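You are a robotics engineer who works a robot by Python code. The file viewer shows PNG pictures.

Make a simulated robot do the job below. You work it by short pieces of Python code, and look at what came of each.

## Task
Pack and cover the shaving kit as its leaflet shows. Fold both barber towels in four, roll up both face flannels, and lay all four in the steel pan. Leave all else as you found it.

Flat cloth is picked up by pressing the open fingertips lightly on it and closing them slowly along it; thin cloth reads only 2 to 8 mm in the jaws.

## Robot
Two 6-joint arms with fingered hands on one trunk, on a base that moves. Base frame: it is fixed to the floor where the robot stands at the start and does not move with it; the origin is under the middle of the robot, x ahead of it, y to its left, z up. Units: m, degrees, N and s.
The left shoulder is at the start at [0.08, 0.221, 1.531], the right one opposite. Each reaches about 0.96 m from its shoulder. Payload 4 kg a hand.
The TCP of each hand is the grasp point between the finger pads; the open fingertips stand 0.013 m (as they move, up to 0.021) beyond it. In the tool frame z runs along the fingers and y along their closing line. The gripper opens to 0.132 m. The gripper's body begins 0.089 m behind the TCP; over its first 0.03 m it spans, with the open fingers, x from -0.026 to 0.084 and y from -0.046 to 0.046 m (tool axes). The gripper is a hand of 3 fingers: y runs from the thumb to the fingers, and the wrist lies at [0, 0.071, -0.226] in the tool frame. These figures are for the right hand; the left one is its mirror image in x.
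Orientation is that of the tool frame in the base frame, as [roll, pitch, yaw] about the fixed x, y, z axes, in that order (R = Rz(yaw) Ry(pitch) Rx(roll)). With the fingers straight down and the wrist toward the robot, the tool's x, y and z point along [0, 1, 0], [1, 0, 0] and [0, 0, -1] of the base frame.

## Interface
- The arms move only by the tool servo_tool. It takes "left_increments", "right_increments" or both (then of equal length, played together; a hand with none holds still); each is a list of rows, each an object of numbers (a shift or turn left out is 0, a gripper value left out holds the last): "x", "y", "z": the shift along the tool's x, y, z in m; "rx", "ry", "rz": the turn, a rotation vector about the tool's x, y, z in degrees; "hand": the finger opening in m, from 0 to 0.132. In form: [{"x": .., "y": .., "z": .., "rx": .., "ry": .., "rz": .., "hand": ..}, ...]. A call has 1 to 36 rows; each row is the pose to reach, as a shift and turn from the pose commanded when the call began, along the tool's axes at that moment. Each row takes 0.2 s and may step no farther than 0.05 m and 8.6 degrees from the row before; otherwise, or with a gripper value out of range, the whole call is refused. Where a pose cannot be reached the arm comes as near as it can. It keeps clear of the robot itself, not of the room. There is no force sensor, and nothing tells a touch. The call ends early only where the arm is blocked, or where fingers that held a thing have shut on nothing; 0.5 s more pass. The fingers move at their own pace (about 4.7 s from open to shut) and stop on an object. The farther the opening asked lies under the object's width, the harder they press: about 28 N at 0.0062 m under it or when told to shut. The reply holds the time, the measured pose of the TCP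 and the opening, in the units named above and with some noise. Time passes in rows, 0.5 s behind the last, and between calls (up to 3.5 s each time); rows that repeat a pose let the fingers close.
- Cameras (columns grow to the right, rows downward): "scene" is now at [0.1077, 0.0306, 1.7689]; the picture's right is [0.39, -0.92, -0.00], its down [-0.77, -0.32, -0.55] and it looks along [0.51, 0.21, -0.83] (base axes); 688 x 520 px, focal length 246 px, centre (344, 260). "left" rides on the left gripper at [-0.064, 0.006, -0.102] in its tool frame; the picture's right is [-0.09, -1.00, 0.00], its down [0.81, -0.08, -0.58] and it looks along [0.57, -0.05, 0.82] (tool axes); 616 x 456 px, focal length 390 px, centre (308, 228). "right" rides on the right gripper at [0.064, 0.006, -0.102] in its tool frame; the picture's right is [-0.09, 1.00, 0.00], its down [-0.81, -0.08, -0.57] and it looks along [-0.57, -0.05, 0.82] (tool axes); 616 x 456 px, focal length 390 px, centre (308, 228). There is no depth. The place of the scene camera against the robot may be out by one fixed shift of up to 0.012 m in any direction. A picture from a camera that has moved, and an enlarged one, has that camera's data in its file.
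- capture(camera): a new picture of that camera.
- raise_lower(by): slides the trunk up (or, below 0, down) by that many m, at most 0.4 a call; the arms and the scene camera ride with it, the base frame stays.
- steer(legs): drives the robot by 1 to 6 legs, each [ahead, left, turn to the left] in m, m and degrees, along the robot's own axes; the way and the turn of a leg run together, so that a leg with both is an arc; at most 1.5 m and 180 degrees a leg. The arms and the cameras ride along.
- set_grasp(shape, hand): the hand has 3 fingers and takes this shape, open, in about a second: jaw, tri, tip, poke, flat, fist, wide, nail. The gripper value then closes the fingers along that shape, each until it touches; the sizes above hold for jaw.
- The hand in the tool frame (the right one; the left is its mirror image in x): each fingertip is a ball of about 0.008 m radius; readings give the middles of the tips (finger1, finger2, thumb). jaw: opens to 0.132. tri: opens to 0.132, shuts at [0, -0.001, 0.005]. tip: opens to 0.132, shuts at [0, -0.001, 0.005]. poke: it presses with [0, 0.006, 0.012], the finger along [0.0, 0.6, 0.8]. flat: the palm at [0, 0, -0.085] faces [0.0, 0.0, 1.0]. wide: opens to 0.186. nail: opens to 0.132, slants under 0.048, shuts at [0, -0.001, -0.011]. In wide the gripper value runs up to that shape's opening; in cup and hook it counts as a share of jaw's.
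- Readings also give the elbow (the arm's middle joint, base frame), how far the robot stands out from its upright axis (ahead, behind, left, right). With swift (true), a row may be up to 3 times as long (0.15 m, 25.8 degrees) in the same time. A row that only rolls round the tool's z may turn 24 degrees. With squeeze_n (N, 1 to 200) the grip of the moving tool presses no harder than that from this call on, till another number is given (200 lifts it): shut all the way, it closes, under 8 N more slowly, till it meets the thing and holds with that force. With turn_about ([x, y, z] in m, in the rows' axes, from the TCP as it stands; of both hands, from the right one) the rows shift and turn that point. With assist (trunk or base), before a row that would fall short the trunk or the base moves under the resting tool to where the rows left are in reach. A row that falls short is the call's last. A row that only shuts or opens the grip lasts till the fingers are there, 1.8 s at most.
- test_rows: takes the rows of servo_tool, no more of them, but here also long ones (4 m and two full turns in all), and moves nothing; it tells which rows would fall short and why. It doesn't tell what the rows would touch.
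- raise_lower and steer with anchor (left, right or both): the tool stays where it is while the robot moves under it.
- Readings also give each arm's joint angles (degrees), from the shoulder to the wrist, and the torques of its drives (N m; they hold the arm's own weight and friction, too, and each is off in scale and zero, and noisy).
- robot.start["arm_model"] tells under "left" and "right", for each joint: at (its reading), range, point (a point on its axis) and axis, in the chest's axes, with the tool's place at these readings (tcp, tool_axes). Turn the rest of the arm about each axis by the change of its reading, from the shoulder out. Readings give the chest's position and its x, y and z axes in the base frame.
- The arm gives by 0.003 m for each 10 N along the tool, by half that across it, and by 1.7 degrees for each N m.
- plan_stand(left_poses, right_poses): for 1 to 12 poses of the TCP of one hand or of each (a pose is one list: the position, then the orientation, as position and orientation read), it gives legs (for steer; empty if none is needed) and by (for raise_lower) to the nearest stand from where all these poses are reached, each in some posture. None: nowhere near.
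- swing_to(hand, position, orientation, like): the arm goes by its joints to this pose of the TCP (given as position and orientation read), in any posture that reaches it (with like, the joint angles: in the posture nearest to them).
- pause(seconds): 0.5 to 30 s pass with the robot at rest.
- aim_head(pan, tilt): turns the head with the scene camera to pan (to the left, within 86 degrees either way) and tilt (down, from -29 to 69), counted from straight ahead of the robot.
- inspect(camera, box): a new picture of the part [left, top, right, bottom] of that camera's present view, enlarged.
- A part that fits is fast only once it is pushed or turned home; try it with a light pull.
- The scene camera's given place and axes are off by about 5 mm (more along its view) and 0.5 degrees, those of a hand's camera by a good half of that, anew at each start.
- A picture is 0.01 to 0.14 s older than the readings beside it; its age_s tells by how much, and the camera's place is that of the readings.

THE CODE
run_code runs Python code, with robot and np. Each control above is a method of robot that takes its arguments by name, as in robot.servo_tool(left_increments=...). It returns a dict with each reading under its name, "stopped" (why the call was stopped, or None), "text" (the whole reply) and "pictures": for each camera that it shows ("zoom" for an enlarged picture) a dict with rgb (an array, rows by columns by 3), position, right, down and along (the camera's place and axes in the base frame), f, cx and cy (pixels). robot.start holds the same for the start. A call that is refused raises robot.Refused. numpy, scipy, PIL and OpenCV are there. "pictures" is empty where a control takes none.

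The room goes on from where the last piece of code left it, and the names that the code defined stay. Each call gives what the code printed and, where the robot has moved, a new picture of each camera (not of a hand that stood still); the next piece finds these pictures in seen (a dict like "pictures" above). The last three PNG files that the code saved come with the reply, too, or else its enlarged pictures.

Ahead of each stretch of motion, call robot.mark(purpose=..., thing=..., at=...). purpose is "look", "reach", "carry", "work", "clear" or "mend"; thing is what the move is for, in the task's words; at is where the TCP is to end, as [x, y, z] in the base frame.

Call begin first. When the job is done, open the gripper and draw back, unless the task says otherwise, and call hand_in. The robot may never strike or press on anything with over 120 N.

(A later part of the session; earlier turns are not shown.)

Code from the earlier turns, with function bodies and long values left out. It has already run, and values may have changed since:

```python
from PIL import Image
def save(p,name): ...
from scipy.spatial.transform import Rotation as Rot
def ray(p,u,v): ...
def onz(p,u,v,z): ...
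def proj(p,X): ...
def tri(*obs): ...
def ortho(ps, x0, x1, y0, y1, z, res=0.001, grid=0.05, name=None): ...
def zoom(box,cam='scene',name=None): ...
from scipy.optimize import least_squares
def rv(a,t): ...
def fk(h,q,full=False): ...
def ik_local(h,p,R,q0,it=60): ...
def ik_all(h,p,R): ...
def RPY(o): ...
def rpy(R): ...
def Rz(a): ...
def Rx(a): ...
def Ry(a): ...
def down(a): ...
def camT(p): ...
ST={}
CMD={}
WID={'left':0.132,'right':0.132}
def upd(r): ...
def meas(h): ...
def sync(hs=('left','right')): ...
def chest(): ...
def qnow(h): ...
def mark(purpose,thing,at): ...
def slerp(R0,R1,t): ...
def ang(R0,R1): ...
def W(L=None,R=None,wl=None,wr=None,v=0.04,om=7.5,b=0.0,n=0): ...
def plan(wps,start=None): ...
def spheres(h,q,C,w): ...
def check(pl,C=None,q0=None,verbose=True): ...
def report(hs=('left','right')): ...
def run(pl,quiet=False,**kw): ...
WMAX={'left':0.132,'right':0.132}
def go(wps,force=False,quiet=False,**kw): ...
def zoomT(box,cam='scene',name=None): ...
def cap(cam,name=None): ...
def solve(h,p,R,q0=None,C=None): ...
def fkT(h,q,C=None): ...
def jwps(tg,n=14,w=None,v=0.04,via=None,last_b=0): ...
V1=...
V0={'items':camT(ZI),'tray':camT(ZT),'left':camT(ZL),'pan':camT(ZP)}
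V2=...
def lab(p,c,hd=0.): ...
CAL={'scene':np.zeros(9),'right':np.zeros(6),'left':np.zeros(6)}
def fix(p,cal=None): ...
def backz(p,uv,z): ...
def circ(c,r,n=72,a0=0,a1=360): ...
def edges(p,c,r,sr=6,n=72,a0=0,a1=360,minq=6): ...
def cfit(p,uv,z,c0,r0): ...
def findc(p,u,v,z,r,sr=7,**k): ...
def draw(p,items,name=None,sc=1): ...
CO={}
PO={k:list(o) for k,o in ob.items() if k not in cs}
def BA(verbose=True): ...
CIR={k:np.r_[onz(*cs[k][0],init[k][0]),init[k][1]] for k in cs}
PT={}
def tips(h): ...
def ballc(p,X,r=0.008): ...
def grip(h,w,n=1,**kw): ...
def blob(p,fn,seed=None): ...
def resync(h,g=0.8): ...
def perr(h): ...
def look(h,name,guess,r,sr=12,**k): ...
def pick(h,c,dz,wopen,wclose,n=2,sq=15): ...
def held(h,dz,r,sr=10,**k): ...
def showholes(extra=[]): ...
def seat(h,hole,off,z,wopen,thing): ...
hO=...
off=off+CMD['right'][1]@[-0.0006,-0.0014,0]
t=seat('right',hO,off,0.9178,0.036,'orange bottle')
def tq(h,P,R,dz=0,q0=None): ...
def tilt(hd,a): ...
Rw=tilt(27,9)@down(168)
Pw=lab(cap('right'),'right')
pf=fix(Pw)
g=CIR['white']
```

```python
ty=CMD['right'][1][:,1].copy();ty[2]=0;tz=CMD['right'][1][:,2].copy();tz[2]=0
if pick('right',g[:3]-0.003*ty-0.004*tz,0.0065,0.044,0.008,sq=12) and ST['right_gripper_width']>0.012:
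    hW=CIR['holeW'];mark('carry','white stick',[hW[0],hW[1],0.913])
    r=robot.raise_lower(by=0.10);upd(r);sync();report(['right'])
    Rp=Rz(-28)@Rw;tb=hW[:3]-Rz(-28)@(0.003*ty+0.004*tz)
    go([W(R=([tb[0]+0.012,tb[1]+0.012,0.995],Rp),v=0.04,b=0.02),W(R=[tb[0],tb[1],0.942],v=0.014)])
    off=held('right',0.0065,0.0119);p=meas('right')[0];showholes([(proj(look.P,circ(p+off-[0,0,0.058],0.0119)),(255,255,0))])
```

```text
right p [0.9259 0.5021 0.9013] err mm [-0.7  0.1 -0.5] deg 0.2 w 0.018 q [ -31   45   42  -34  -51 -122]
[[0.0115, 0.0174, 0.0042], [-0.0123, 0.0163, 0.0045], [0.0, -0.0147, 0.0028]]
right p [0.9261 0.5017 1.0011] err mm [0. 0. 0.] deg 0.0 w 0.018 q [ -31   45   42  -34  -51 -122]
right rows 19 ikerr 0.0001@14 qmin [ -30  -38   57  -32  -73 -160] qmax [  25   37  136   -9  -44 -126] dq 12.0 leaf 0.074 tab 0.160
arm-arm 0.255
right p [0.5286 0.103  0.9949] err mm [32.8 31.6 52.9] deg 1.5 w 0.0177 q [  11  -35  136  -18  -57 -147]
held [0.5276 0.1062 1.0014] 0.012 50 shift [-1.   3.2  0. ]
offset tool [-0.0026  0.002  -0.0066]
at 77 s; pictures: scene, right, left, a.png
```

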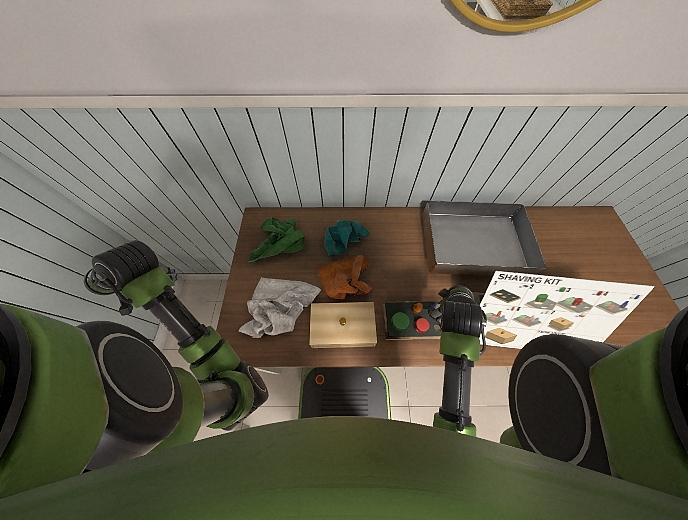

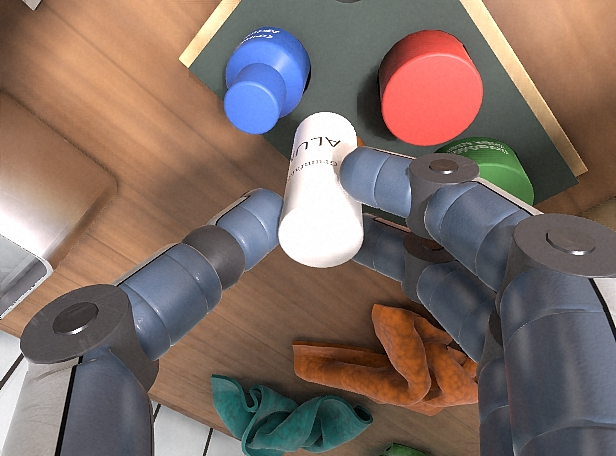

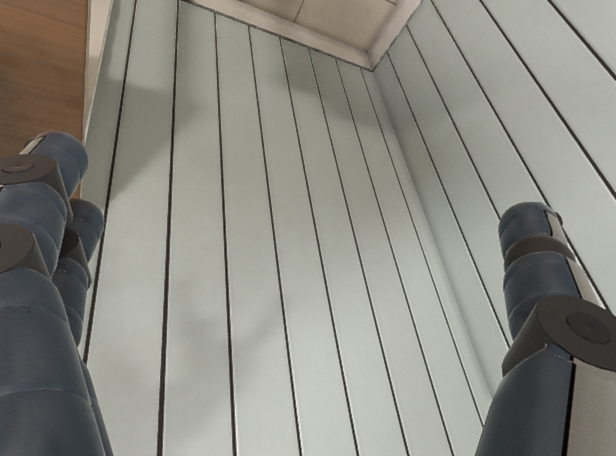

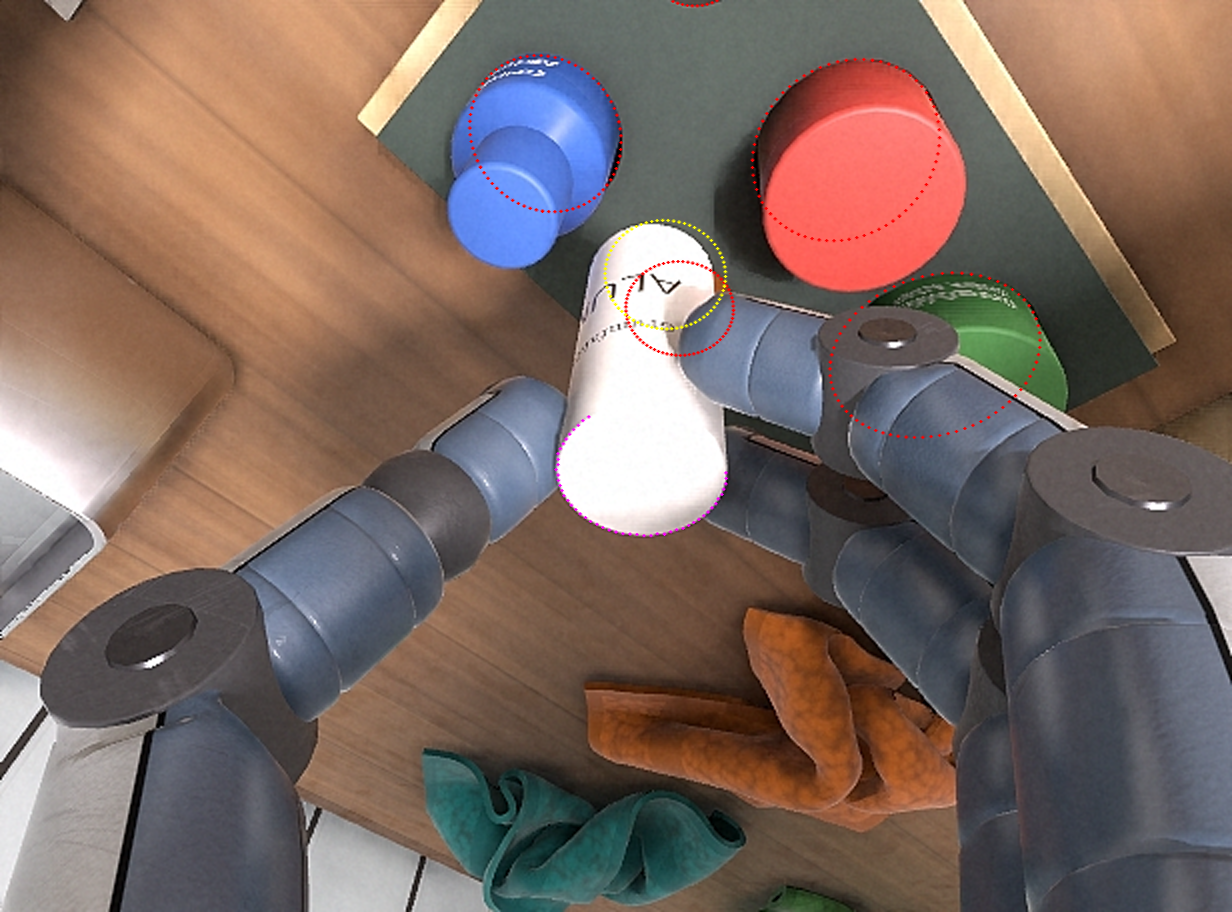

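```python
print(ST['text'])
print([k for k in ST])
```

```text
clock: 77.1
left_position: [0.405, 1.0241, 1.1302]
left_orientation: [-168.7, -22.6, 26.7]
left_gripper_width: 0.132
left_shape: jaw
left_fingertips: [[-0.0119, 0.0742, 0.0057], [0.0114, 0.0735, 0.0043], [-0.0004, -0.0753, 0.004]]
left_joint angles: [39.7, -2.9, 0.0, 132.4, -39.4, -88.3, -114.9]
left_joint torques: [1.49, 7.3, -0.48, 8.7, -0.37, 0.57, -0.05]
left_elbow: [0.193, 0.67, 1.134]
right_position: [0.5057, 0.1853, 0.9949]
right_orientation: [-173.1, 5.9, -119.1]
right_gripper_width: 0.0177
right_shape: jaw
right_fingertips: [[0.0118, 0.0174, 0.0037], [-0.012, 0.0165, 0.0046], [0.0, -0.0147, 0.0028]]
right_joint angles: [11.4, -34.6, 0.0, 135.7, -18.2, -57.2, -147.2]
right_joint torques: [1.2, -2.67, -0.99, 5.86, -0.31, 0.69, 0.01]
right_elbow: [0.067, 0.228, 1.181]
right hand out of reach, approached as far as the arm can: row 15 (row 15: the arm would meet the robot's body; short by 0.025 m and 1.0 degrees)
right joints allow a turn about the tool's z of: [80.0, 0.0]
trunk travel left (down, up): [-0.764, 0.076]
robot x, y, heading: [0.1325, 0.4246, 8.7]
stands out: [0.41, 0.29, 0.63, 0.37]
chest position: [0.1361, 0.4269, 1.5107]
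chest axes: [[0.9883, 0.1528, -0.0007], [-0.1528, 0.9883, -0.0005], [0.0006, 0.0006, 1.0]]
head pan, tilt: [0.1, 62.0]
['stopped', 'text', 'clock', 'left_position', 'left_orientation', 'left_gripper_width', 'left_shape', 'left_fingertips', 'left_joint angles', 'left_joint torques', 'left_elbow', 'right_position', 'right_orientation', 'right_gripper_width', 'right_shape', 'right_fingertips', 'right_joint angles', 'right_joint torques', 'right_elbow', 'trunk travel left (down, up)', 'robot x, y, heading', 'stands out', 'chest position', 'chest axes', 'head pan, tilt', 'arm_model', "left joints allow a turn about the tool's z of", "right joints allow a turn about the tool's z of", 'right hand out of reach, approached as far as the arm can']
at 77 s; pictures: none, as the robot has not moved
```

```python
sync(['right'])
def rows_of(h,rows):
    p0,R0=CMD[h];o=[]
    for p,R,w in rows:
        d=R0.T@(p-p0);r_=np.degrees(Rot.from_matrix(R0.T@R).as_rotvec())
        o.append(dict(x=float(d[0]),y=float(d[1]),z=float(d[2]),rx=float(r_[0]),ry=float(r_[1]),rz=float(r_[2]),hand=float(np.clip(w,0,WMAX[h]))))
    return o
def test(pl):
    n=len(next(iter(pl.values())));ix=sorted(set(np.linspace(0,n-1,min(n,36)).round().astype(int)))
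    return robot.test_rows(**{h+'_increments':rows_of(h,[rows[i] for i in ix]) for h,rows in pl.items()})
for rot in (-28,-45,-55,-65):
    Rp=Rz(rot)@Rw
    pl=plan([W(R=([hW[0],hW[1],0.99],Rp),v=0.03),W(R=[hW[0],hW[1],0.912],v=0.02)]);check(pl);r=test(pl);print(rot,r['text'],list(r.keys()))
```

```text
right rows 6 ikerr 0.0001@1 qmin [  17  -38  123  -14  -54 -160] qmax [  25  -36  136   -9  -39 -153] dq 7.0 leaf 0.070 tab 0.130
arm-arm 0.283
-28 right hand would fall short: row 1, 2, 3, 4, 5, 6 (row 1: the arm would meet the robot's body; short by 0.02 m and 1.0 degrees; no clear posture reaches the last pose from here; it does with the base 0.071 m ahead and 0.071 to the left; it does with the tool turned by [-14.0, -4.0, -2.0] degrees about the base axes; with assist the robot looks for a place from which the rows are in reach)
right fingertips at the last pose, as now bent (base frame): [[0.456, 0.149, 0.905], [0.469, 0.169, 0.906], [0.489, 0.143, 0.911]] ['stopped', 'text', 'right hand would fall short', 'right fingertips at the last pose, as now bent (base frame)', 'pictures']
right rows 7 ikerr 0.0000@2 qmin [  12  -37  122  -35  -62 -141] qmax [  13  -35  136  -23  -52 -121] dq 6.0 leaf 0.069 tab 0.130
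arm-arm 0.306
-45 right hand would fall short: row 2, 3, 4, 5, 6, 7 (row 2: the arm would meet the robot's body; short by 0.012 m and 5.0 degrees; the last pose is in reach with the trunk moved by 0.05 m; with assist the robot looks for a place from which the rows are in reach)
right fingertips at the last pose, as now bent (base frame): [[0.457, 0.155, 0.905], [0.475, 0.17, 0.906], [0.486, 0.139, 0.911]] ['stopped', 'text', 'right hand would fall short', 'right fingertips at the last pose, as now bent (base frame)', 'pictures']
right rows 8 ikerr 0.0000@0 qmin [   8  -35  122  -42  -72 -138] qmax [  10  -34  135  -25  -60 -108] dq 8.0 leaf 0.069 tab 0.130
arm-arm 0.310
-55 every row is in reach
right fingertips at the last pose, as now bent (base frame): [[0.458, 0.158, 0.905], [0.479, 0.17, 0.906], [0.484, 0.138, 0.911]] ['stopped', 'text', 'every row is in reach', 'right fingertips at the last pose, as now bent (base frame)', 'pictures']
right rows 10 ikerr 0.0000@0 qmin [   5  -34  120  -45  -81 -138] qmax [ 10 -32 135 -24 -60 -98] dq 8.0 leaf 0.069 tab 0.130
arm-arm 0.310
-65 every row is in reach
right fingertips at the last pose, as now bent (base frame): [[0.459, 0.161, 0.905], [0.482, 0.17, 0.906], [0.482, 0.137, 0.911]] ['stopped', 'text', 'every row is in reach', 'right fingertips at the last pose, as now bent (base frame)', 'pictures']
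at 77 s; pictures: scene
```

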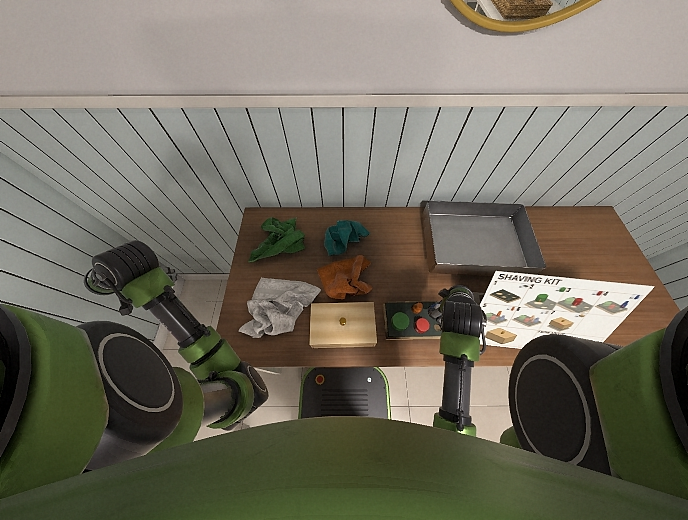

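```python
_run0=run
def run(pl,quiet=False,**kw):
    n=len(next(iter(pl.values())));k=int(np.ceil(n/36));sz=int(np.ceil(n/k))
    for s in range(0,n,sz):
        r=robot.servo_tool(**{h+'_increments':rows_of(h,rows[s:s+sz]) for h,rows in pl.items()},**kw);upd(r)
        for h,rows in pl.items():
            p,R,w=rows[s:s+sz][-1];CMD[h]=(p.copy(),R.copy());WID[h]=w
        odd=[l for l in r['text'].split('\n') if 'reach' in l or 'short' in l or 'block' in l or 'stop' in l]
        if r['stopped'] or odd:
            print('STOPPED',r['stopped'],odd);report(pl.keys());sync(pl.keys());return False
    if not quiet: report(pl.keys())
    return True
def ok_rows(pl):
    t=test(pl)['text']
    bad=[l for l in t.split('\n') if 'short' in l]
    if bad: print(bad)
    return not bad
def go(wps,force=False,quiet=False,**kw):
    pl=plan(wps) if isinstance(wps,list) else wps
    if not force:
        a=check(pl,verbose=not quiet)
        if not a or not ok_rows(pl):
            check(pl);raise RuntimeError('not in reach')
    if not run(pl,quiet=quiet,**kw): raise RuntimeError('stopped')
    return True
Rp=Rz(-58)@Rw;tb=hW[:3]-Rz(-58)@(0.003*ty+0.004*tz)
mark('carry','white stick',[hW[0],hW[1],0.913])
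go([W(R=([tb[0]+0.004,tb[1]+0.003,0.988],Rp),v=0.03,b=0.015),W(R=[tb[0],tb[1],0.942],v=0.014)])
off=held('right',0.0065,0.0119);p=meas('right')[0];showholes([(proj(look.P,circ(p+off-[0,0,0.058],0.0119)),(255,255,0))])
```

```text
right rows 8 ikerr 0.0000@0 qmin [   7  -34  126  -41  -74 -138] qmax [  10  -34  135  -25  -60 -109] dq 8.0 leaf 0.073 tab 0.160
arm-arm 0.310
right p [0.4943 0.071  0.9424] err mm [-0.5  0.2  0.4] deg 0.4 w 0.0177 q [   8  -34  127  -42  -68 -108]
held [0.495  0.0744 0.9489] 0.0122 70 shift [0.8 3.4 0. ]
offset tool [-0.0025  0.0021 -0.0066]
at 79 s; pictures: scene, right, a.png
```

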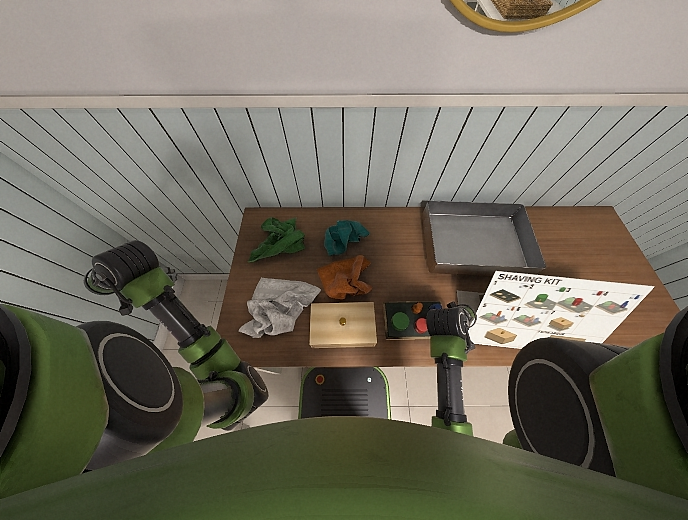

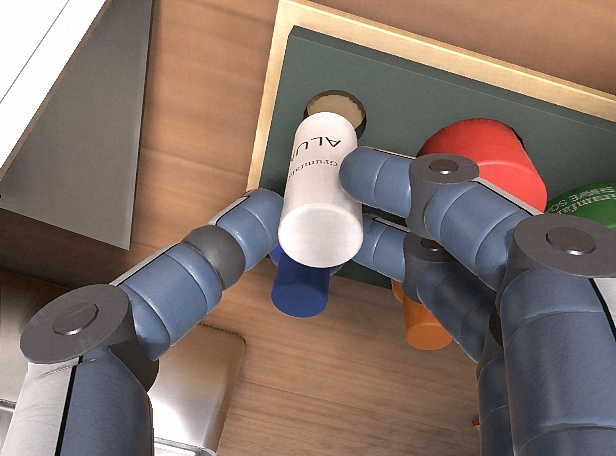

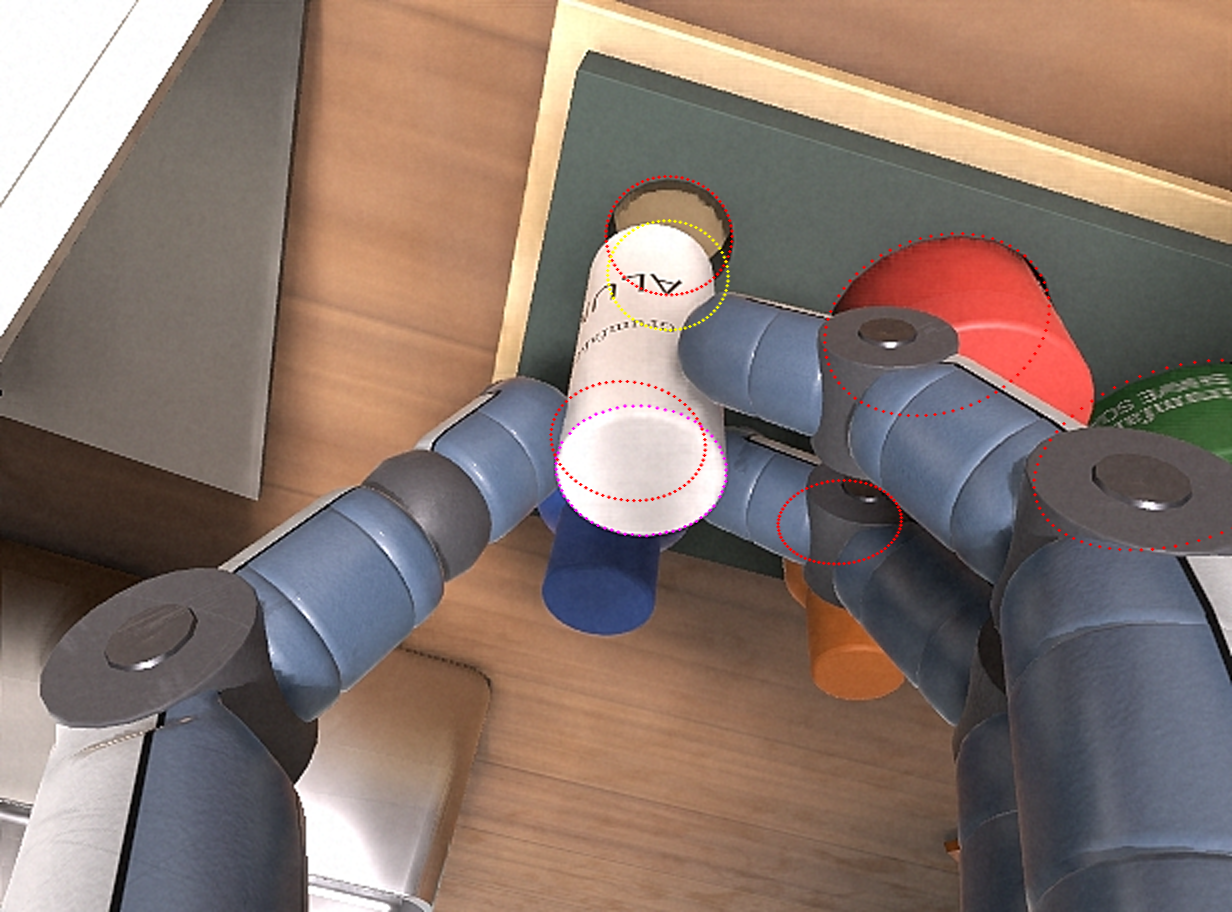

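```python
d=CMD['right'][1]@[-0.0003,-0.0025,0];d[2]=0
t=seat('right',hW,off+d,0.9125,0.033,'white stick')
Zc=lab(zoomT([300,285,400,361],name='a.png'),'scene')
```

```text
right p [0.4924 0.0718 0.9129] err mm [ 0.  -0.3  0.4] deg 0.2 w 0.0177 q [   7  -34  122  -43  -64 -105]
at 82 s; pictures: scene, right, a.png
```

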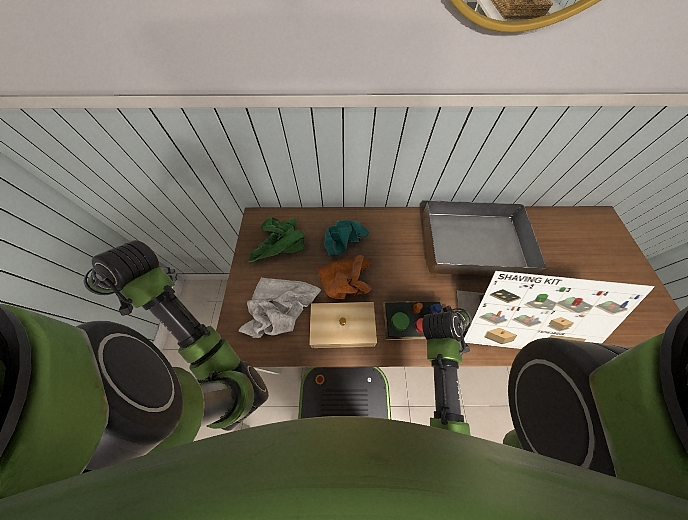

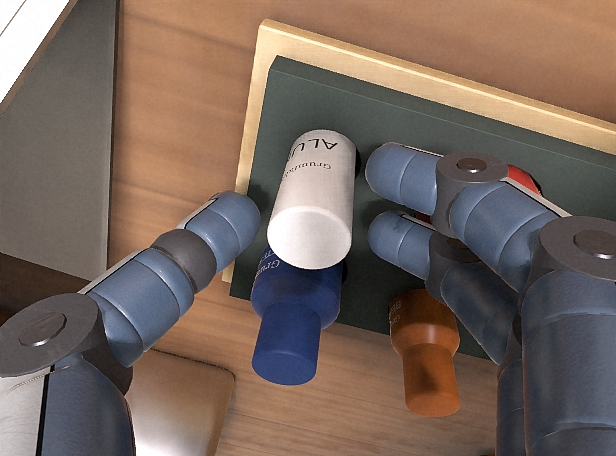

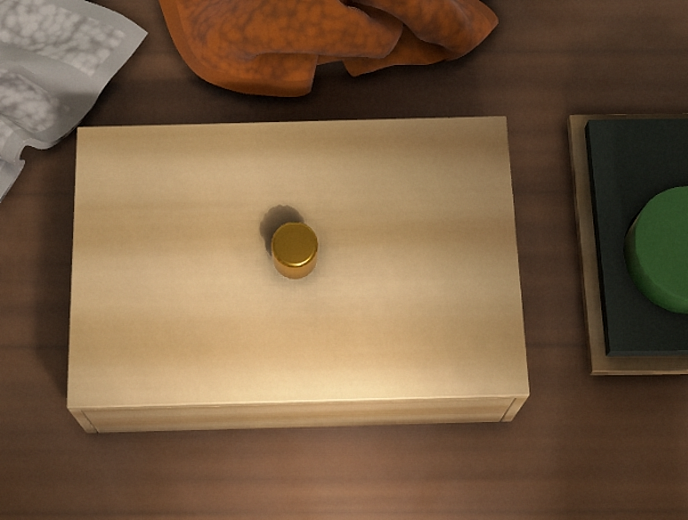

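```python
Pr=lab(cap('right'),'right')
def T(*o): return tri(*[(fix(p),u,v) for p,u,v in o])
cv_={'FL':T((Zc,78,127),(V1['cover'],162,82)),'FR':T((Zc,506,116.5),(V1['cover'],543,226),(V0['left'],421,321)),'NL':T((Zc,67,408),(V1['cover'],70,322)),'NR':T((Zc,528.5,396),(V1['cover'],483,495)),
'knob':T((Zc,294.5,243.5),(V1['cover'],316,264),(V0['left'],308,343)),'NLb':T((Zc,86,433),(V1['cover'],75,351))}
for k,v in cv_.items(): print(k,v)
zc=0.929
C4=np.array([onz(fix(Zc),u,v,zc) for u,v in[(78,127),(506,116.5),(528.5,396),(67,408)]]);print(C4,C4.mean(0))
def rect(C):
    a=(C[0]-C[1])+(C[3]-C[2]);b=(C[0]-C[3])+(C[1]-C[2])
    return C.mean(0),np.linalg.norm(a)/2,np.linalg.norm(b)/2,np.degrees(np.arctan2(a[1],a[0]))-90,np.degrees(np.arctan2(b[1],b[0]))
print(rect(C4))
zf=CIR['holeG'][2]
F4=np.array([onz(fix(V0['tray']),u,v,zf) for u,v in[(241,145),(600,218),(556,424),(176,342)]]);print(F4,rect(F4))
F4b=np.array([onz(fix(V1['tray']),u,v,zf) for u,v in[(130,79),(545,239),(521,514),(76,327)]]);print(F4b,rect(F4b))
B4=np.array([onz(fix(V0['tray']),u,v,0.861) for u,v in[(235,144),(614,221),(568,449),(161,364)]]);print(B4,rect(B4))
print('hand',onz(fix(Pr),274,63,zf),onz(fix(Pr),229,295,zf),onz(fix(Zc),588,120,zf),onz(fix(Zc),610,351,zf))
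pf=fix(Zc);c_,r_,e=findc(pf,294.5,243.5,0.950,0.0105,sr=3);print(c_,r_)
```

```text
FL (array([0.5632, 0.5119, 0.9341]), [0.0002, 0.0002])
FR (array([0.5705, 0.2983, 0.9271]), [0.0004, 0.0007, 0.0008])
NL (array([0.4338, 0.5121, 0.9118]), [0.0004, 0.0004])
NR (array([0.4354, 0.2961, 0.9305]), [0.0005, 0.0005])
knob (array([0.5015, 0.4041, 0.9498]), [0.0004, 0.0004, 0.0007])
NLb (array([0.428 , 0.5077, 0.8699]), [0.0, 0.0])
[[0.565  0.5126 0.929 ]
 [0.5695 0.2984 0.929 ]
 [0.4351 0.296  0.929 ]
 [0.4307 0.5099 0.929 ]] [0.5001 0.4042 0.929 ]
(array([0.5001, 0.4042, 0.929 ]), np.float64(0.21405030606380393), np.float64(0.134435554967042), np.float64(1.1903474287868079), np.float64(1.0802833264652967))
[[0.5842 0.2479 0.8759]
 [0.586  0.048  0.8759]
 [0.4669 0.047  0.8759]
 [0.4647 0.246  0.8759]] (array([0.5255, 0.1472, 0.8759]), np.float64(0.19944038610060316), np.float64(0.1193237647044204), np.float64(0.5726688936158837), np.float64(0.6782881508984072))
[[0.5839 0.2484 0.8759]
 [0.5873 0.048  0.8759]
 [0.4675 0.0476 0.8759]
 [0.4645 0.2478 0.8759]] (array([0.5258, 0.148 , 0.8759]), np.float64(0.2003401095906322), np.float64(0.11959216535701285), np.float64(0.9091565853510701), np.float64(0.23034949733965554))
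[[0.5919 0.2552 0.861 ]
 [0.5939 0.0408 0.861 ]
 [0.4612 0.039  0.861 ]
 [0.457  0.2536 0.861 ]] (array([0.526 , 0.1472, 0.861 ]), np.float64(0.21453039110844907), np.float64(0.13381566219073535), np.float64(0.8237197961360323), np.float64(0.7467591914222481))
hand [0.4652 0.0484 0.8759] [0.5877 0.0481 0.8759] [0.5847 0.2482 0.8759] [0.465  0.2471 0.8759]
[0.5007 0.4043 0.95  ] 0.010820838501065494
at 82 s; pictures: none, as the robot has not moved
```

```python
kn=np.array([0.5005,0.4042,0.950]);Rk=down(155)
mark('reach','cover',kn-[0,0,0.005])
go([W(R=t+[0.002,0,0.06],v=0.022,b=0.02),W(R=([0.502,0.37,0.995],Rk),b=0.025),W(R=kn+[0,0,0.028],v=0.02,wr=0.052)])
c=look('right','knob',kn,0.0108,sr=8);draw(look.P,[(look.e,(255,0,255))],'a.png')
Zt=lab(zoomT([370,285,470,361],name='b.png'),'scene')
```

```text
right rows 13 ikerr 0.0000@6 qmin [ -58  -35  119  -43  -99 -110] qmax [   7  -11  133  -40  -67 -104] dq 11.0 leaf 0.061 tab 0.151
arm-arm 0.124
right p [0.5009 0.4043 0.9771] err mm [ 0.4  0.1 -0.9] deg 0.3 w 0.0512 q [ -59  -12  119  -41  -99 -106]
knob [0.5005 0.405  0.95  ] 0.011 70 shift [-0.   0.8  0. ]
at 85 s; pictures: scene, right, a.png, b.png
```

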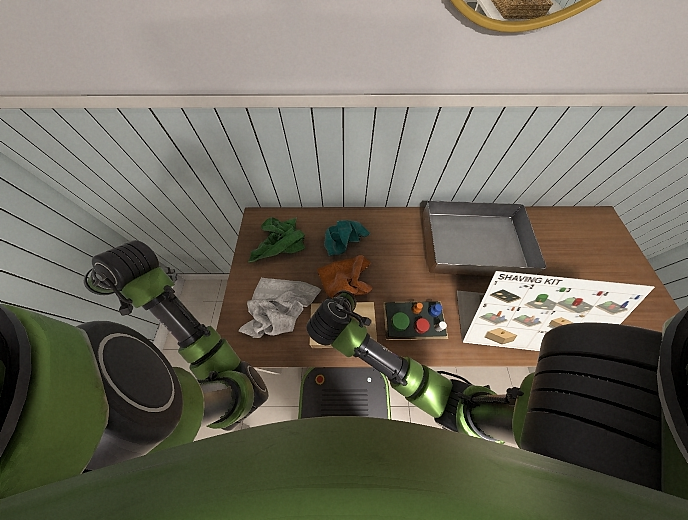

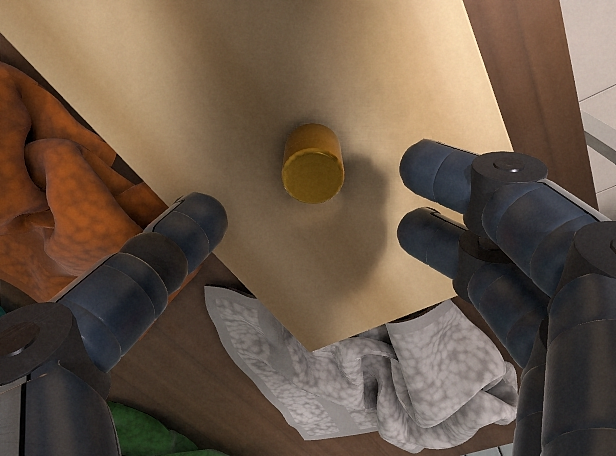

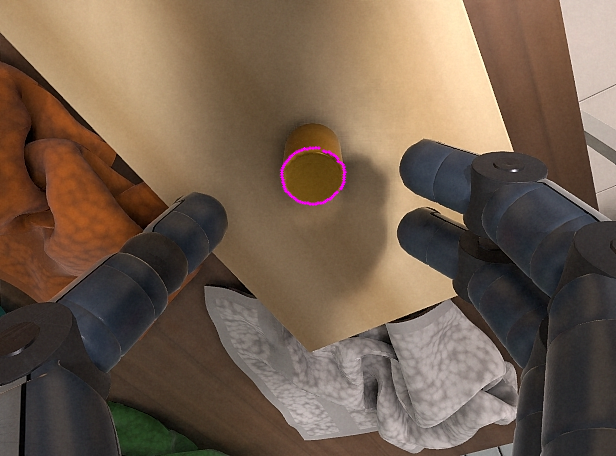

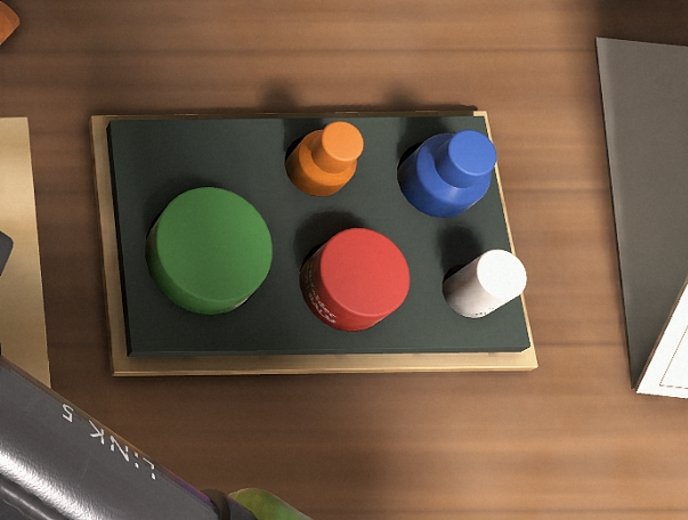

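```python
ty=CMD['right'][1][:,1].copy()
F4=np.array([onz(fix(Zt),u,v,zf) for u,v in[(110,121),(486,116),(530,345),(129,351)]]);print(rect(F4))
tc=np.array([0.5258,0.1477,0])
if pick('right',c-0.003*ty,0.0052,0.042,0.0,sq=26) and ST['right_gripper_width']>0.010:
    p0=CMD['right'][0].copy();Rk2=Rz(-0.4)@Rk;tb=tc-0.003*ty
    mark('carry','cover',[tb[0],tb[1],0.956])
    go([W(R=p0+[0,0,0.015],v=0.008,b=0.004),W(R=p0+[0,0,0.10],v=0.02,b=0.02),W(R=([tb[0],tb[1],1.043],Rk2),v=0.028,b=0.008),W(R=[tb[0],tb[1],1.005],v=0.012)])
    Zt=lab(zoomT([370,275,480,358],name='b.png'),'scene')
```

```text
(array([0.5258, 0.1478, 0.8759]), np.float64(0.20093116109733286), np.float64(0.1189762906596356), np.float64(0.5623816541095721), np.float64(-0.1366278654970837))
right p [0.504  0.4036 0.9439] err mm [ 0.8 -0.1 -0.9] deg 0.2 w 0.0127 q [ -58  -12  114  -40  -95 -103]
[[0.0115, 0.0156, 0.0054], [-0.0109, 0.0119, 0.0039], [-0.0002, -0.0126, 0.0038]]
right rows 19 ikerr 0.0002@1 qmin [ -58  -29  115  -42 -106 -157] qmax [   0   -9  142  -16  -71 -104] dq 8.0 leaf 0.131 tab 0.172
arm-arm 0.125
right p [0.5278 0.1465 1.0055] err mm [-0.7  0.   0.5] deg 0.2 w 0.0127 q [   0  -30  137  -17  -71 -155]
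at 93 s; pictures: scene, right, b.png
```

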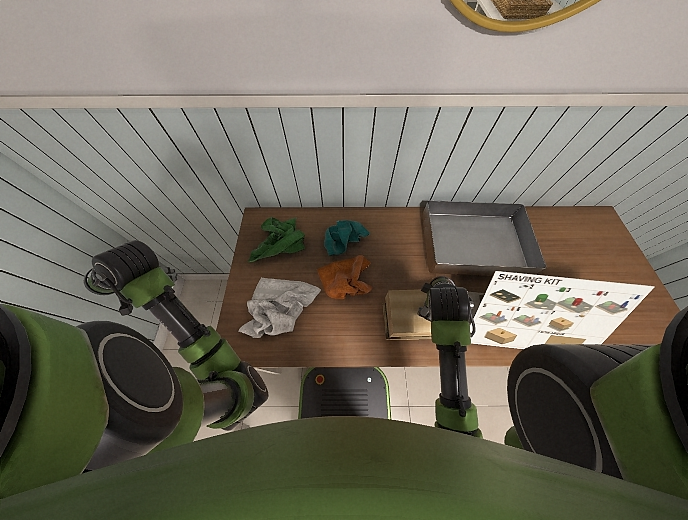

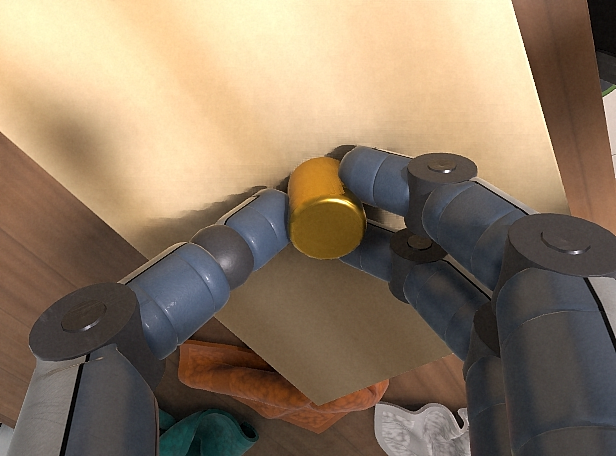

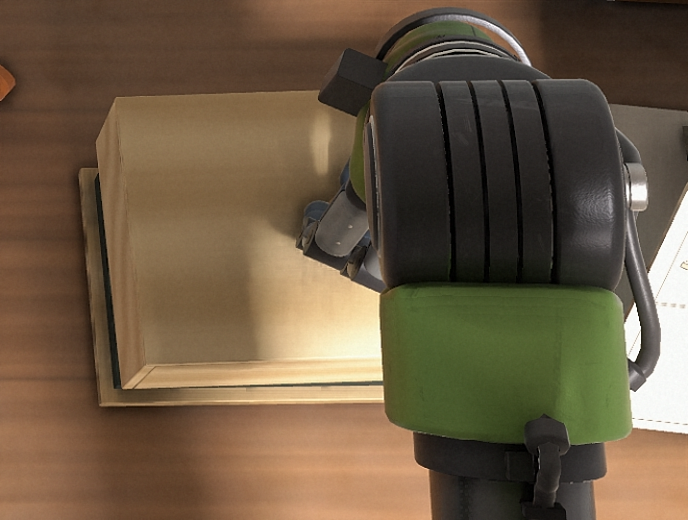

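```python
Pr=lab(cap('right'),'right')
def coverpts(x):
    R=Rot.from_rotvec(x[3:]).as_matrix();a,b,hh=0.0671,0.107,0.078
    L={'FL':[a,b,0],'FR':[a,-b,0],'NR':[-a,-b,0],'NL':[-a,b,0]};L.update({k+'b':[v[0],v[1],-hh] for k,v in list(L.items())});L['knob']=[0,0,0.022]
    return {k:x[:3]+R@np.array(v) for k,v in L.items()}
def fitcover(obs,x0,ke=None):
    def f(x):
        Q=coverpts(x);res=[]
        for p,k,u,v in obs:
            pf=fix(p);s=np.linalg.norm(x[:3]-pf['position'])/pf['f']*1000
            if isinstance(k,str): res+=list((proj(pf,Q[k])-[u,v])*s)
            else:
                a,b=proj(pf,Q[k[0]]),proj(pf,Q[k[1]]);d=(b-a)/np.linalg.norm(b-a);res.append(((u-a[0])*d[1]-(v-a[1])*d[0])*s)
        if ke is not None:
            X=backz(ke[0],ke[1],Q['knob'][2]);res+=list((np.linalg.norm(X[:,:2]-Q['knob'][:2],axis=1)-0.011)*1000/np.sqrt(len(X)/6))
        return np.array(res)
    s=least_squares(f,x0,x_scale=0.001);print('res',s.fun[:22].round(1));return s.x
off=held('right',0.006,0.011,sr=8);ke=(look.P,look.e)
obs=[(Zt,'FL',116,97),(Zt,'NL',147,364),(Zt,'FLb',95,141),(Zt,'NLb',121,388),(Zt,('FL','FR'),320,91),(Zt,('NL','NR'),382,358),(Zt,('NLb','NRb'),382,380),
     (Pr,'FL',320,405),(Pr,('FL','FR'),0,133),(Pr,('FL','FR'),140,255),(Pr,('FL','NL'),452,353),(Pr,('NL','NR'),512,0),(Pr,('NL','NR'),568,213)]
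x=fitcover(obs,np.array([0.526,0.148,0.989,0,0,0.01]),ke);print(x[:3],np.degrees(x[3:]));Q=coverpts(x)
bc=np.mean([Q[k+'b'] for k in('FL','FR','NL','NR')],0);print('bottom centre',bc,[Q[k+'b'][2].round(4) for k in('FL','FR','NL','NR')])
E=[('FL','FR'),('FL','NL'),('NL','NR'),('FLb','NLb'),('NLb','NRb'),('FL','FLb'),('NL','NLb')]
pts=np.vstack([np.linspace(Q[a],Q[b],25) for a,b in E]);draw(Zt,[(proj(fix(Zt),pts),(255,0,0))],'a.png',sc=2);draw(Pr,[(proj(fix(Pr),pts[:75]),(255,0,0)),(look.e,(255,0,255))],'b.png',sc=2)
```

```text
held [0.5272 0.1469 1.0115] 0.0109 16 shift [-0.6  0.4  0. ]
offset tool [-0.0001  0.0007 -0.006 ]
res [ 0.1 -0.4  0.1 -1.   0.5  0.8  0.9  0.4 -0.9 -2.   0.  -0.9  0.4  0.1  0.4  0.7 -1.1  0.5  0.  -0.3 -0.3 -0.5]
[0.5244 0.1467 0.9911] [-0.8171 -1.3155  1.4892]
bottom centre [0.5262 0.1456 0.9131] [np.float64(0.9131), np.float64(0.9162), np.float64(0.91), np.float64(0.9131)]
at 93 s; pictures: a.png, b.png
```

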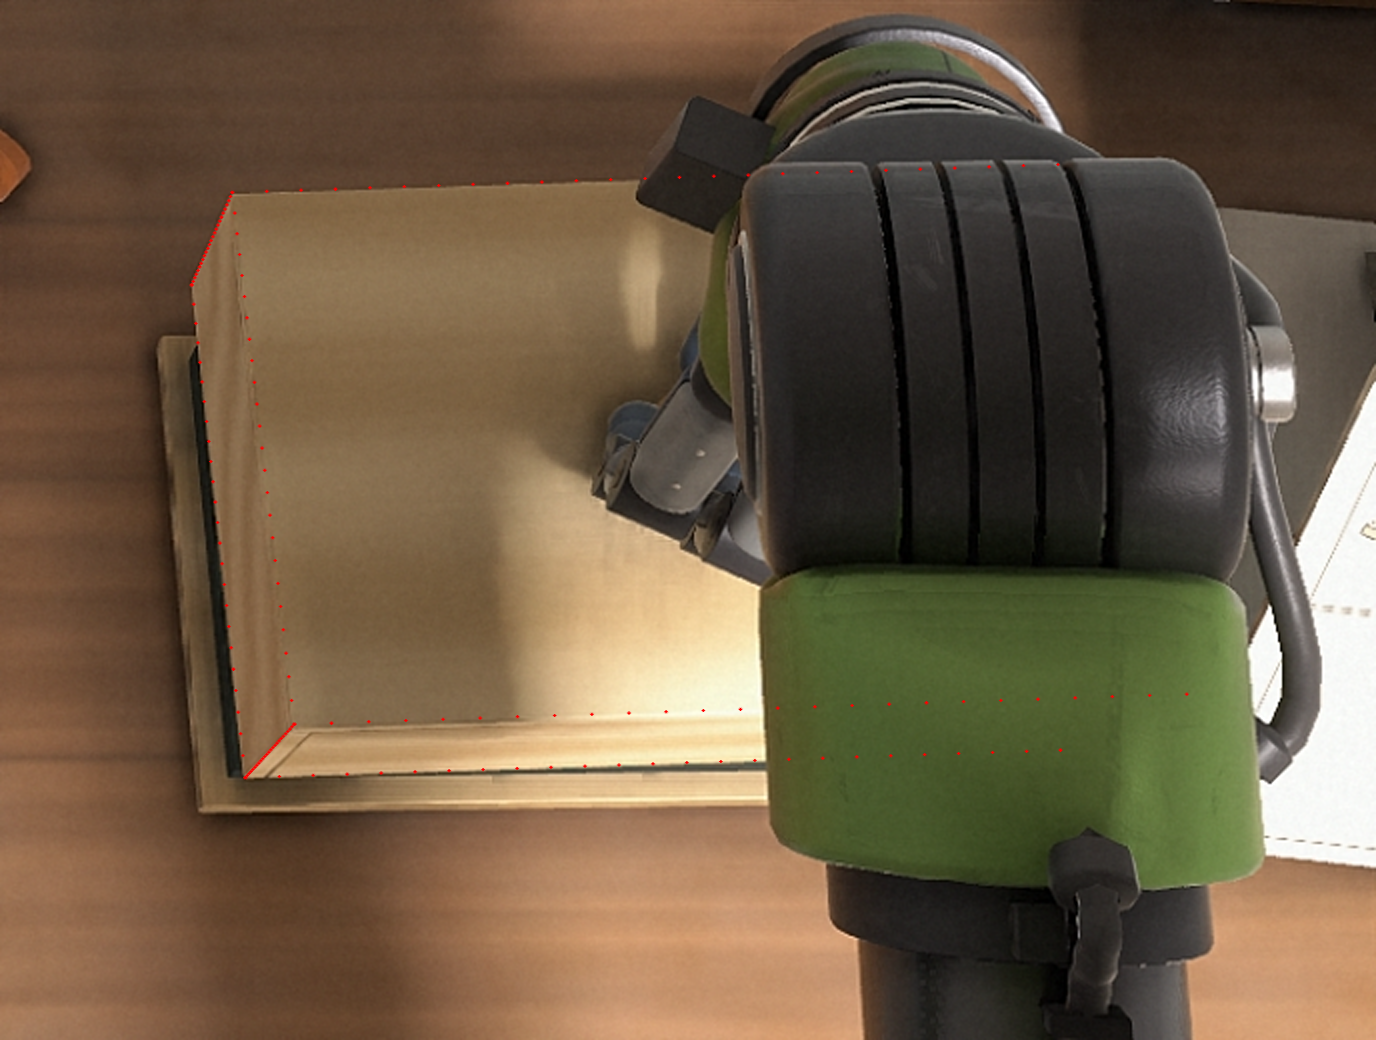

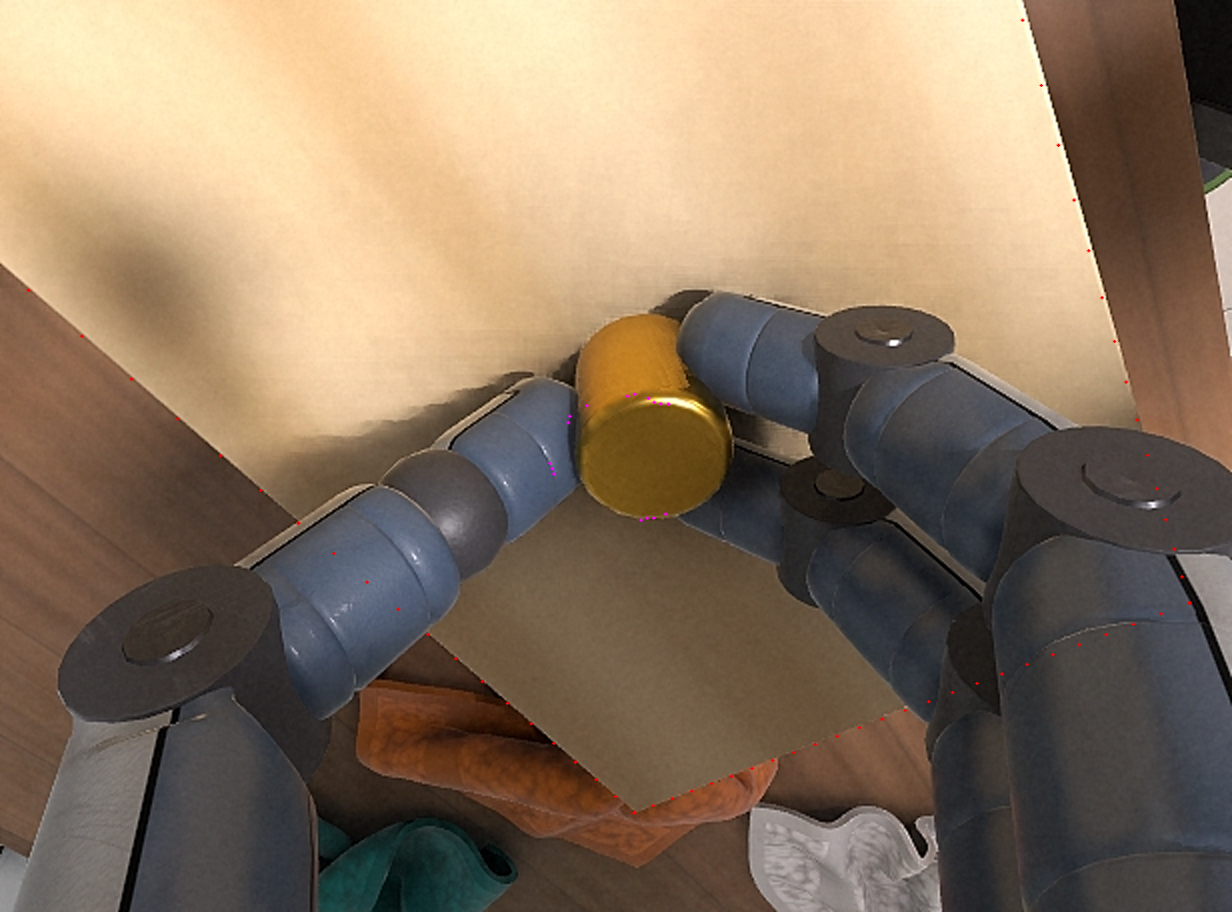

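```python
x=fitcover(obs+[(Pr,'knob',327.5,226)],np.array([0.526,0.148,0.989,0,0,0.01]));print(x[:3],np.degrees(x[3:]));Q=coverpts(x)
bc=np.mean([Q[k+'b'] for k in('FL','FR','NL','NR')],0);print('bottom centre',bc,[Q[k+'b'][2].round(4) for k in('FL','FR','NL','NR')])
x2=fitcover(obs,np.array([0.526,0.148,0.989,0,0,0.01]));print(x2[:3],np.degrees(x2[3:]))
print([onz(fix(Zt),u,v,0.861) for u,v in[(79,168),(100,402),(382,399)]])
```

```text
res [ 0.2  0.2 -0.5  0.3  0.6  0.   0.4  0.  -0.2 -0.6 -0.2 -0.5  0.6  0.4  0.6  0.2 -0.7  0.6  0.6  0.3]
[0.5234 0.1468 0.9905] [-0.941  -2.3765  1.3987]
bottom centre [0.5267 0.1456 0.9125] [np.float64(0.9135), np.float64(0.9171), np.float64(0.908), np.float64(0.9116)]
res [ 0.1  0.2 -0.7  0.4  0.6 -0.   0.4  0.  -0.2 -0.5 -0.2 -0.4  0.6  0.2  0.6  0.2 -0.4  0.6]
[0.5233 0.147  0.9906] [-1.0626 -2.4386  1.3665]
[array([0.5926, 0.2564, 0.861 ]), array([0.4583, 0.2551, 0.861 ]), array([0.4592, 0.0988, 0.861 ])]
at 93 s; pictures: none, as the robot has not moved
```

```python
resync('right')
Rc_=Rot.from_rotvec(x[3:]).as_matrix();dR=Rz(0.65)@Rc_.T
p,R=CMD['right'];rel=dR@(p-bc);Rn=dR@R
def at(z): return np.array([0.5258,0.1478,z])+rel
mark('carry','cover',at(0.861))
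go([W(R=(at(0.892),Rn),v=0.008),W(R=at(0.872),v=0.005)])
if perr('right')<0.0025: go([W(R=at(0.8605),v=0.004)])
Zt=lab(zoomT([370,280,480,363],name='b.png'),'scene')
```

```text
right rows 7 ikerr 0.0001@0 qmin [   0  -29  130  -16  -71 -155] qmax [   1  -28  135  -16  -68 -153] dq 1.0 leaf 0.113 tab 0.184
arm-arm 0.317
right p [0.5315 0.1466 0.9654] err mm [ 0.6 -0.6  0.7] deg 0.2 w 0.0125 q [   1  -29  130  -16  -68 -154]
right rows 3 ikerr 0.0000@0 qmin [   1  -28  128  -17  -67 -153] qmax [   1  -28  129  -16  -66 -153] dq 1.0 leaf 0.109 tab 0.172
arm-arm 0.317
right p [0.5314 0.1467 0.9555] err mm [ 0.5 -0.4  2.3] deg 0.2 w 0.0127 q [   1  -29  128  -16  -66 -153]
at 96 s; pictures: scene, right, b.png
```

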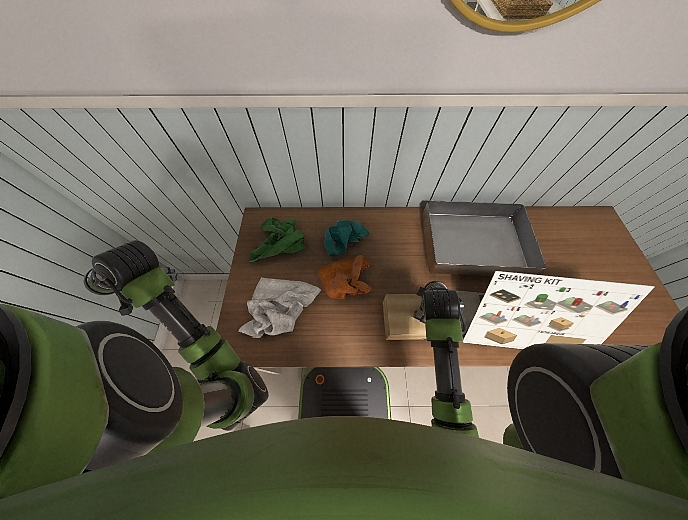

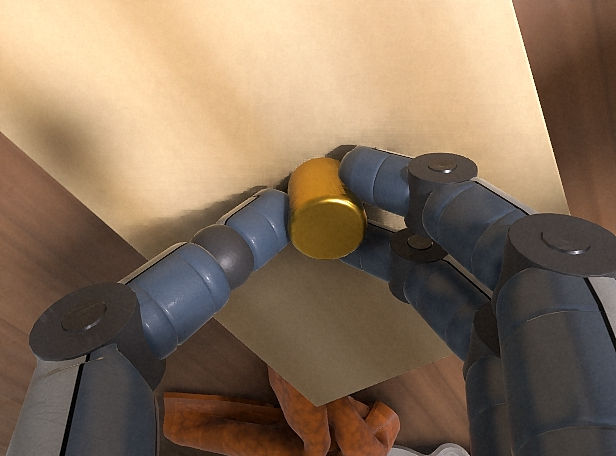

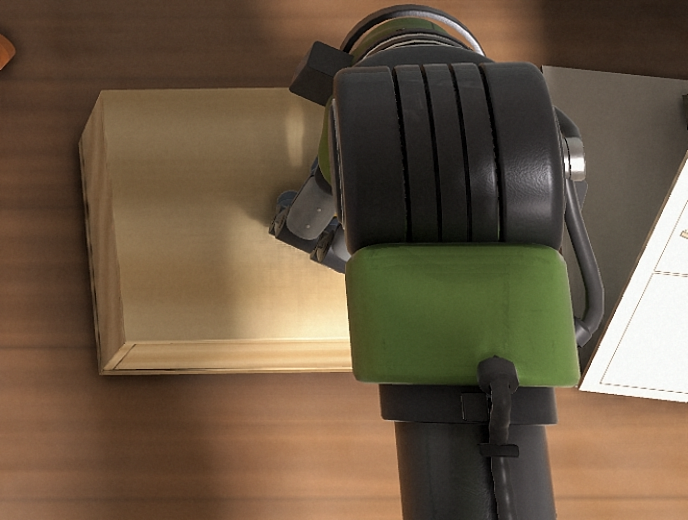

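```python
mark('clear','cover',CMD['right'][0]+[0,0,0.04])
grip('right',0.05)
def zs(x0,x1,y0,y1,z=0.85):
    "scene zoom that covers this table patch"
    S=fix(lab(cap('scene'),'scene'));uv=proj(S,np.array([[a,b,c] for a in(x0,x1) for b in(y0,y1) for c in (z,z+0.03)]))
    lo=uv.min(0);hi=uv.max(0);c=(lo+hi)/2;w=max(hi[0]-lo[0],(hi[1]-lo[1])*688/520);h=w*520/688
    c=np.clip(c,[w/2,h/2],[688-w/2,520-h/2])
    return fix(lab(zoomT([c[0]-w/2,c[1]-h/2,c[0]+w/2,c[1]+h/2]),'scene'))
def top(x0,x1,y0,y1,name='o.png',z=0.853,res=0.0007,n=None,grid=0.05):
    nx=max(1,int(np.ceil((x1-x0)/0.3)));ny=max(1,int(np.ceil((y1-y0)/0.38)))
    xs=np.linspace(x0,x1,nx+1);ys=np.linspace(y0,y1,ny+1)
    ps=[zs(xs[i],xs[i+1],ys[j],ys[j+1]) for i in range(nx) for j in range(ny)]
    top.ps=ps
    return ortho(ps,x0,x1,y0,y1,z,res=res,grid=grid,name=name)
top(0.36,1.07,0.2,0.9)
A=zs(0.45,0.72,0.47,0.78);B=zs(0.75,1.02,0.55,0.85);C=zs(0.78,1.0,0.26,0.5);D=zs(0.58,0.8,0.26,0.5)
Image.fromarray(np.vstack([np.hstack([B['rgb'],C['rgb']]),np.hstack([A['rgb'],D['rgb']])]).astype(np.uint8)).save('a.png')
CL0=dict(white=A,green=B,teal=C,orange=D)
```

```text
at 98 s; pictures: scene, right, o.png, a.png
```

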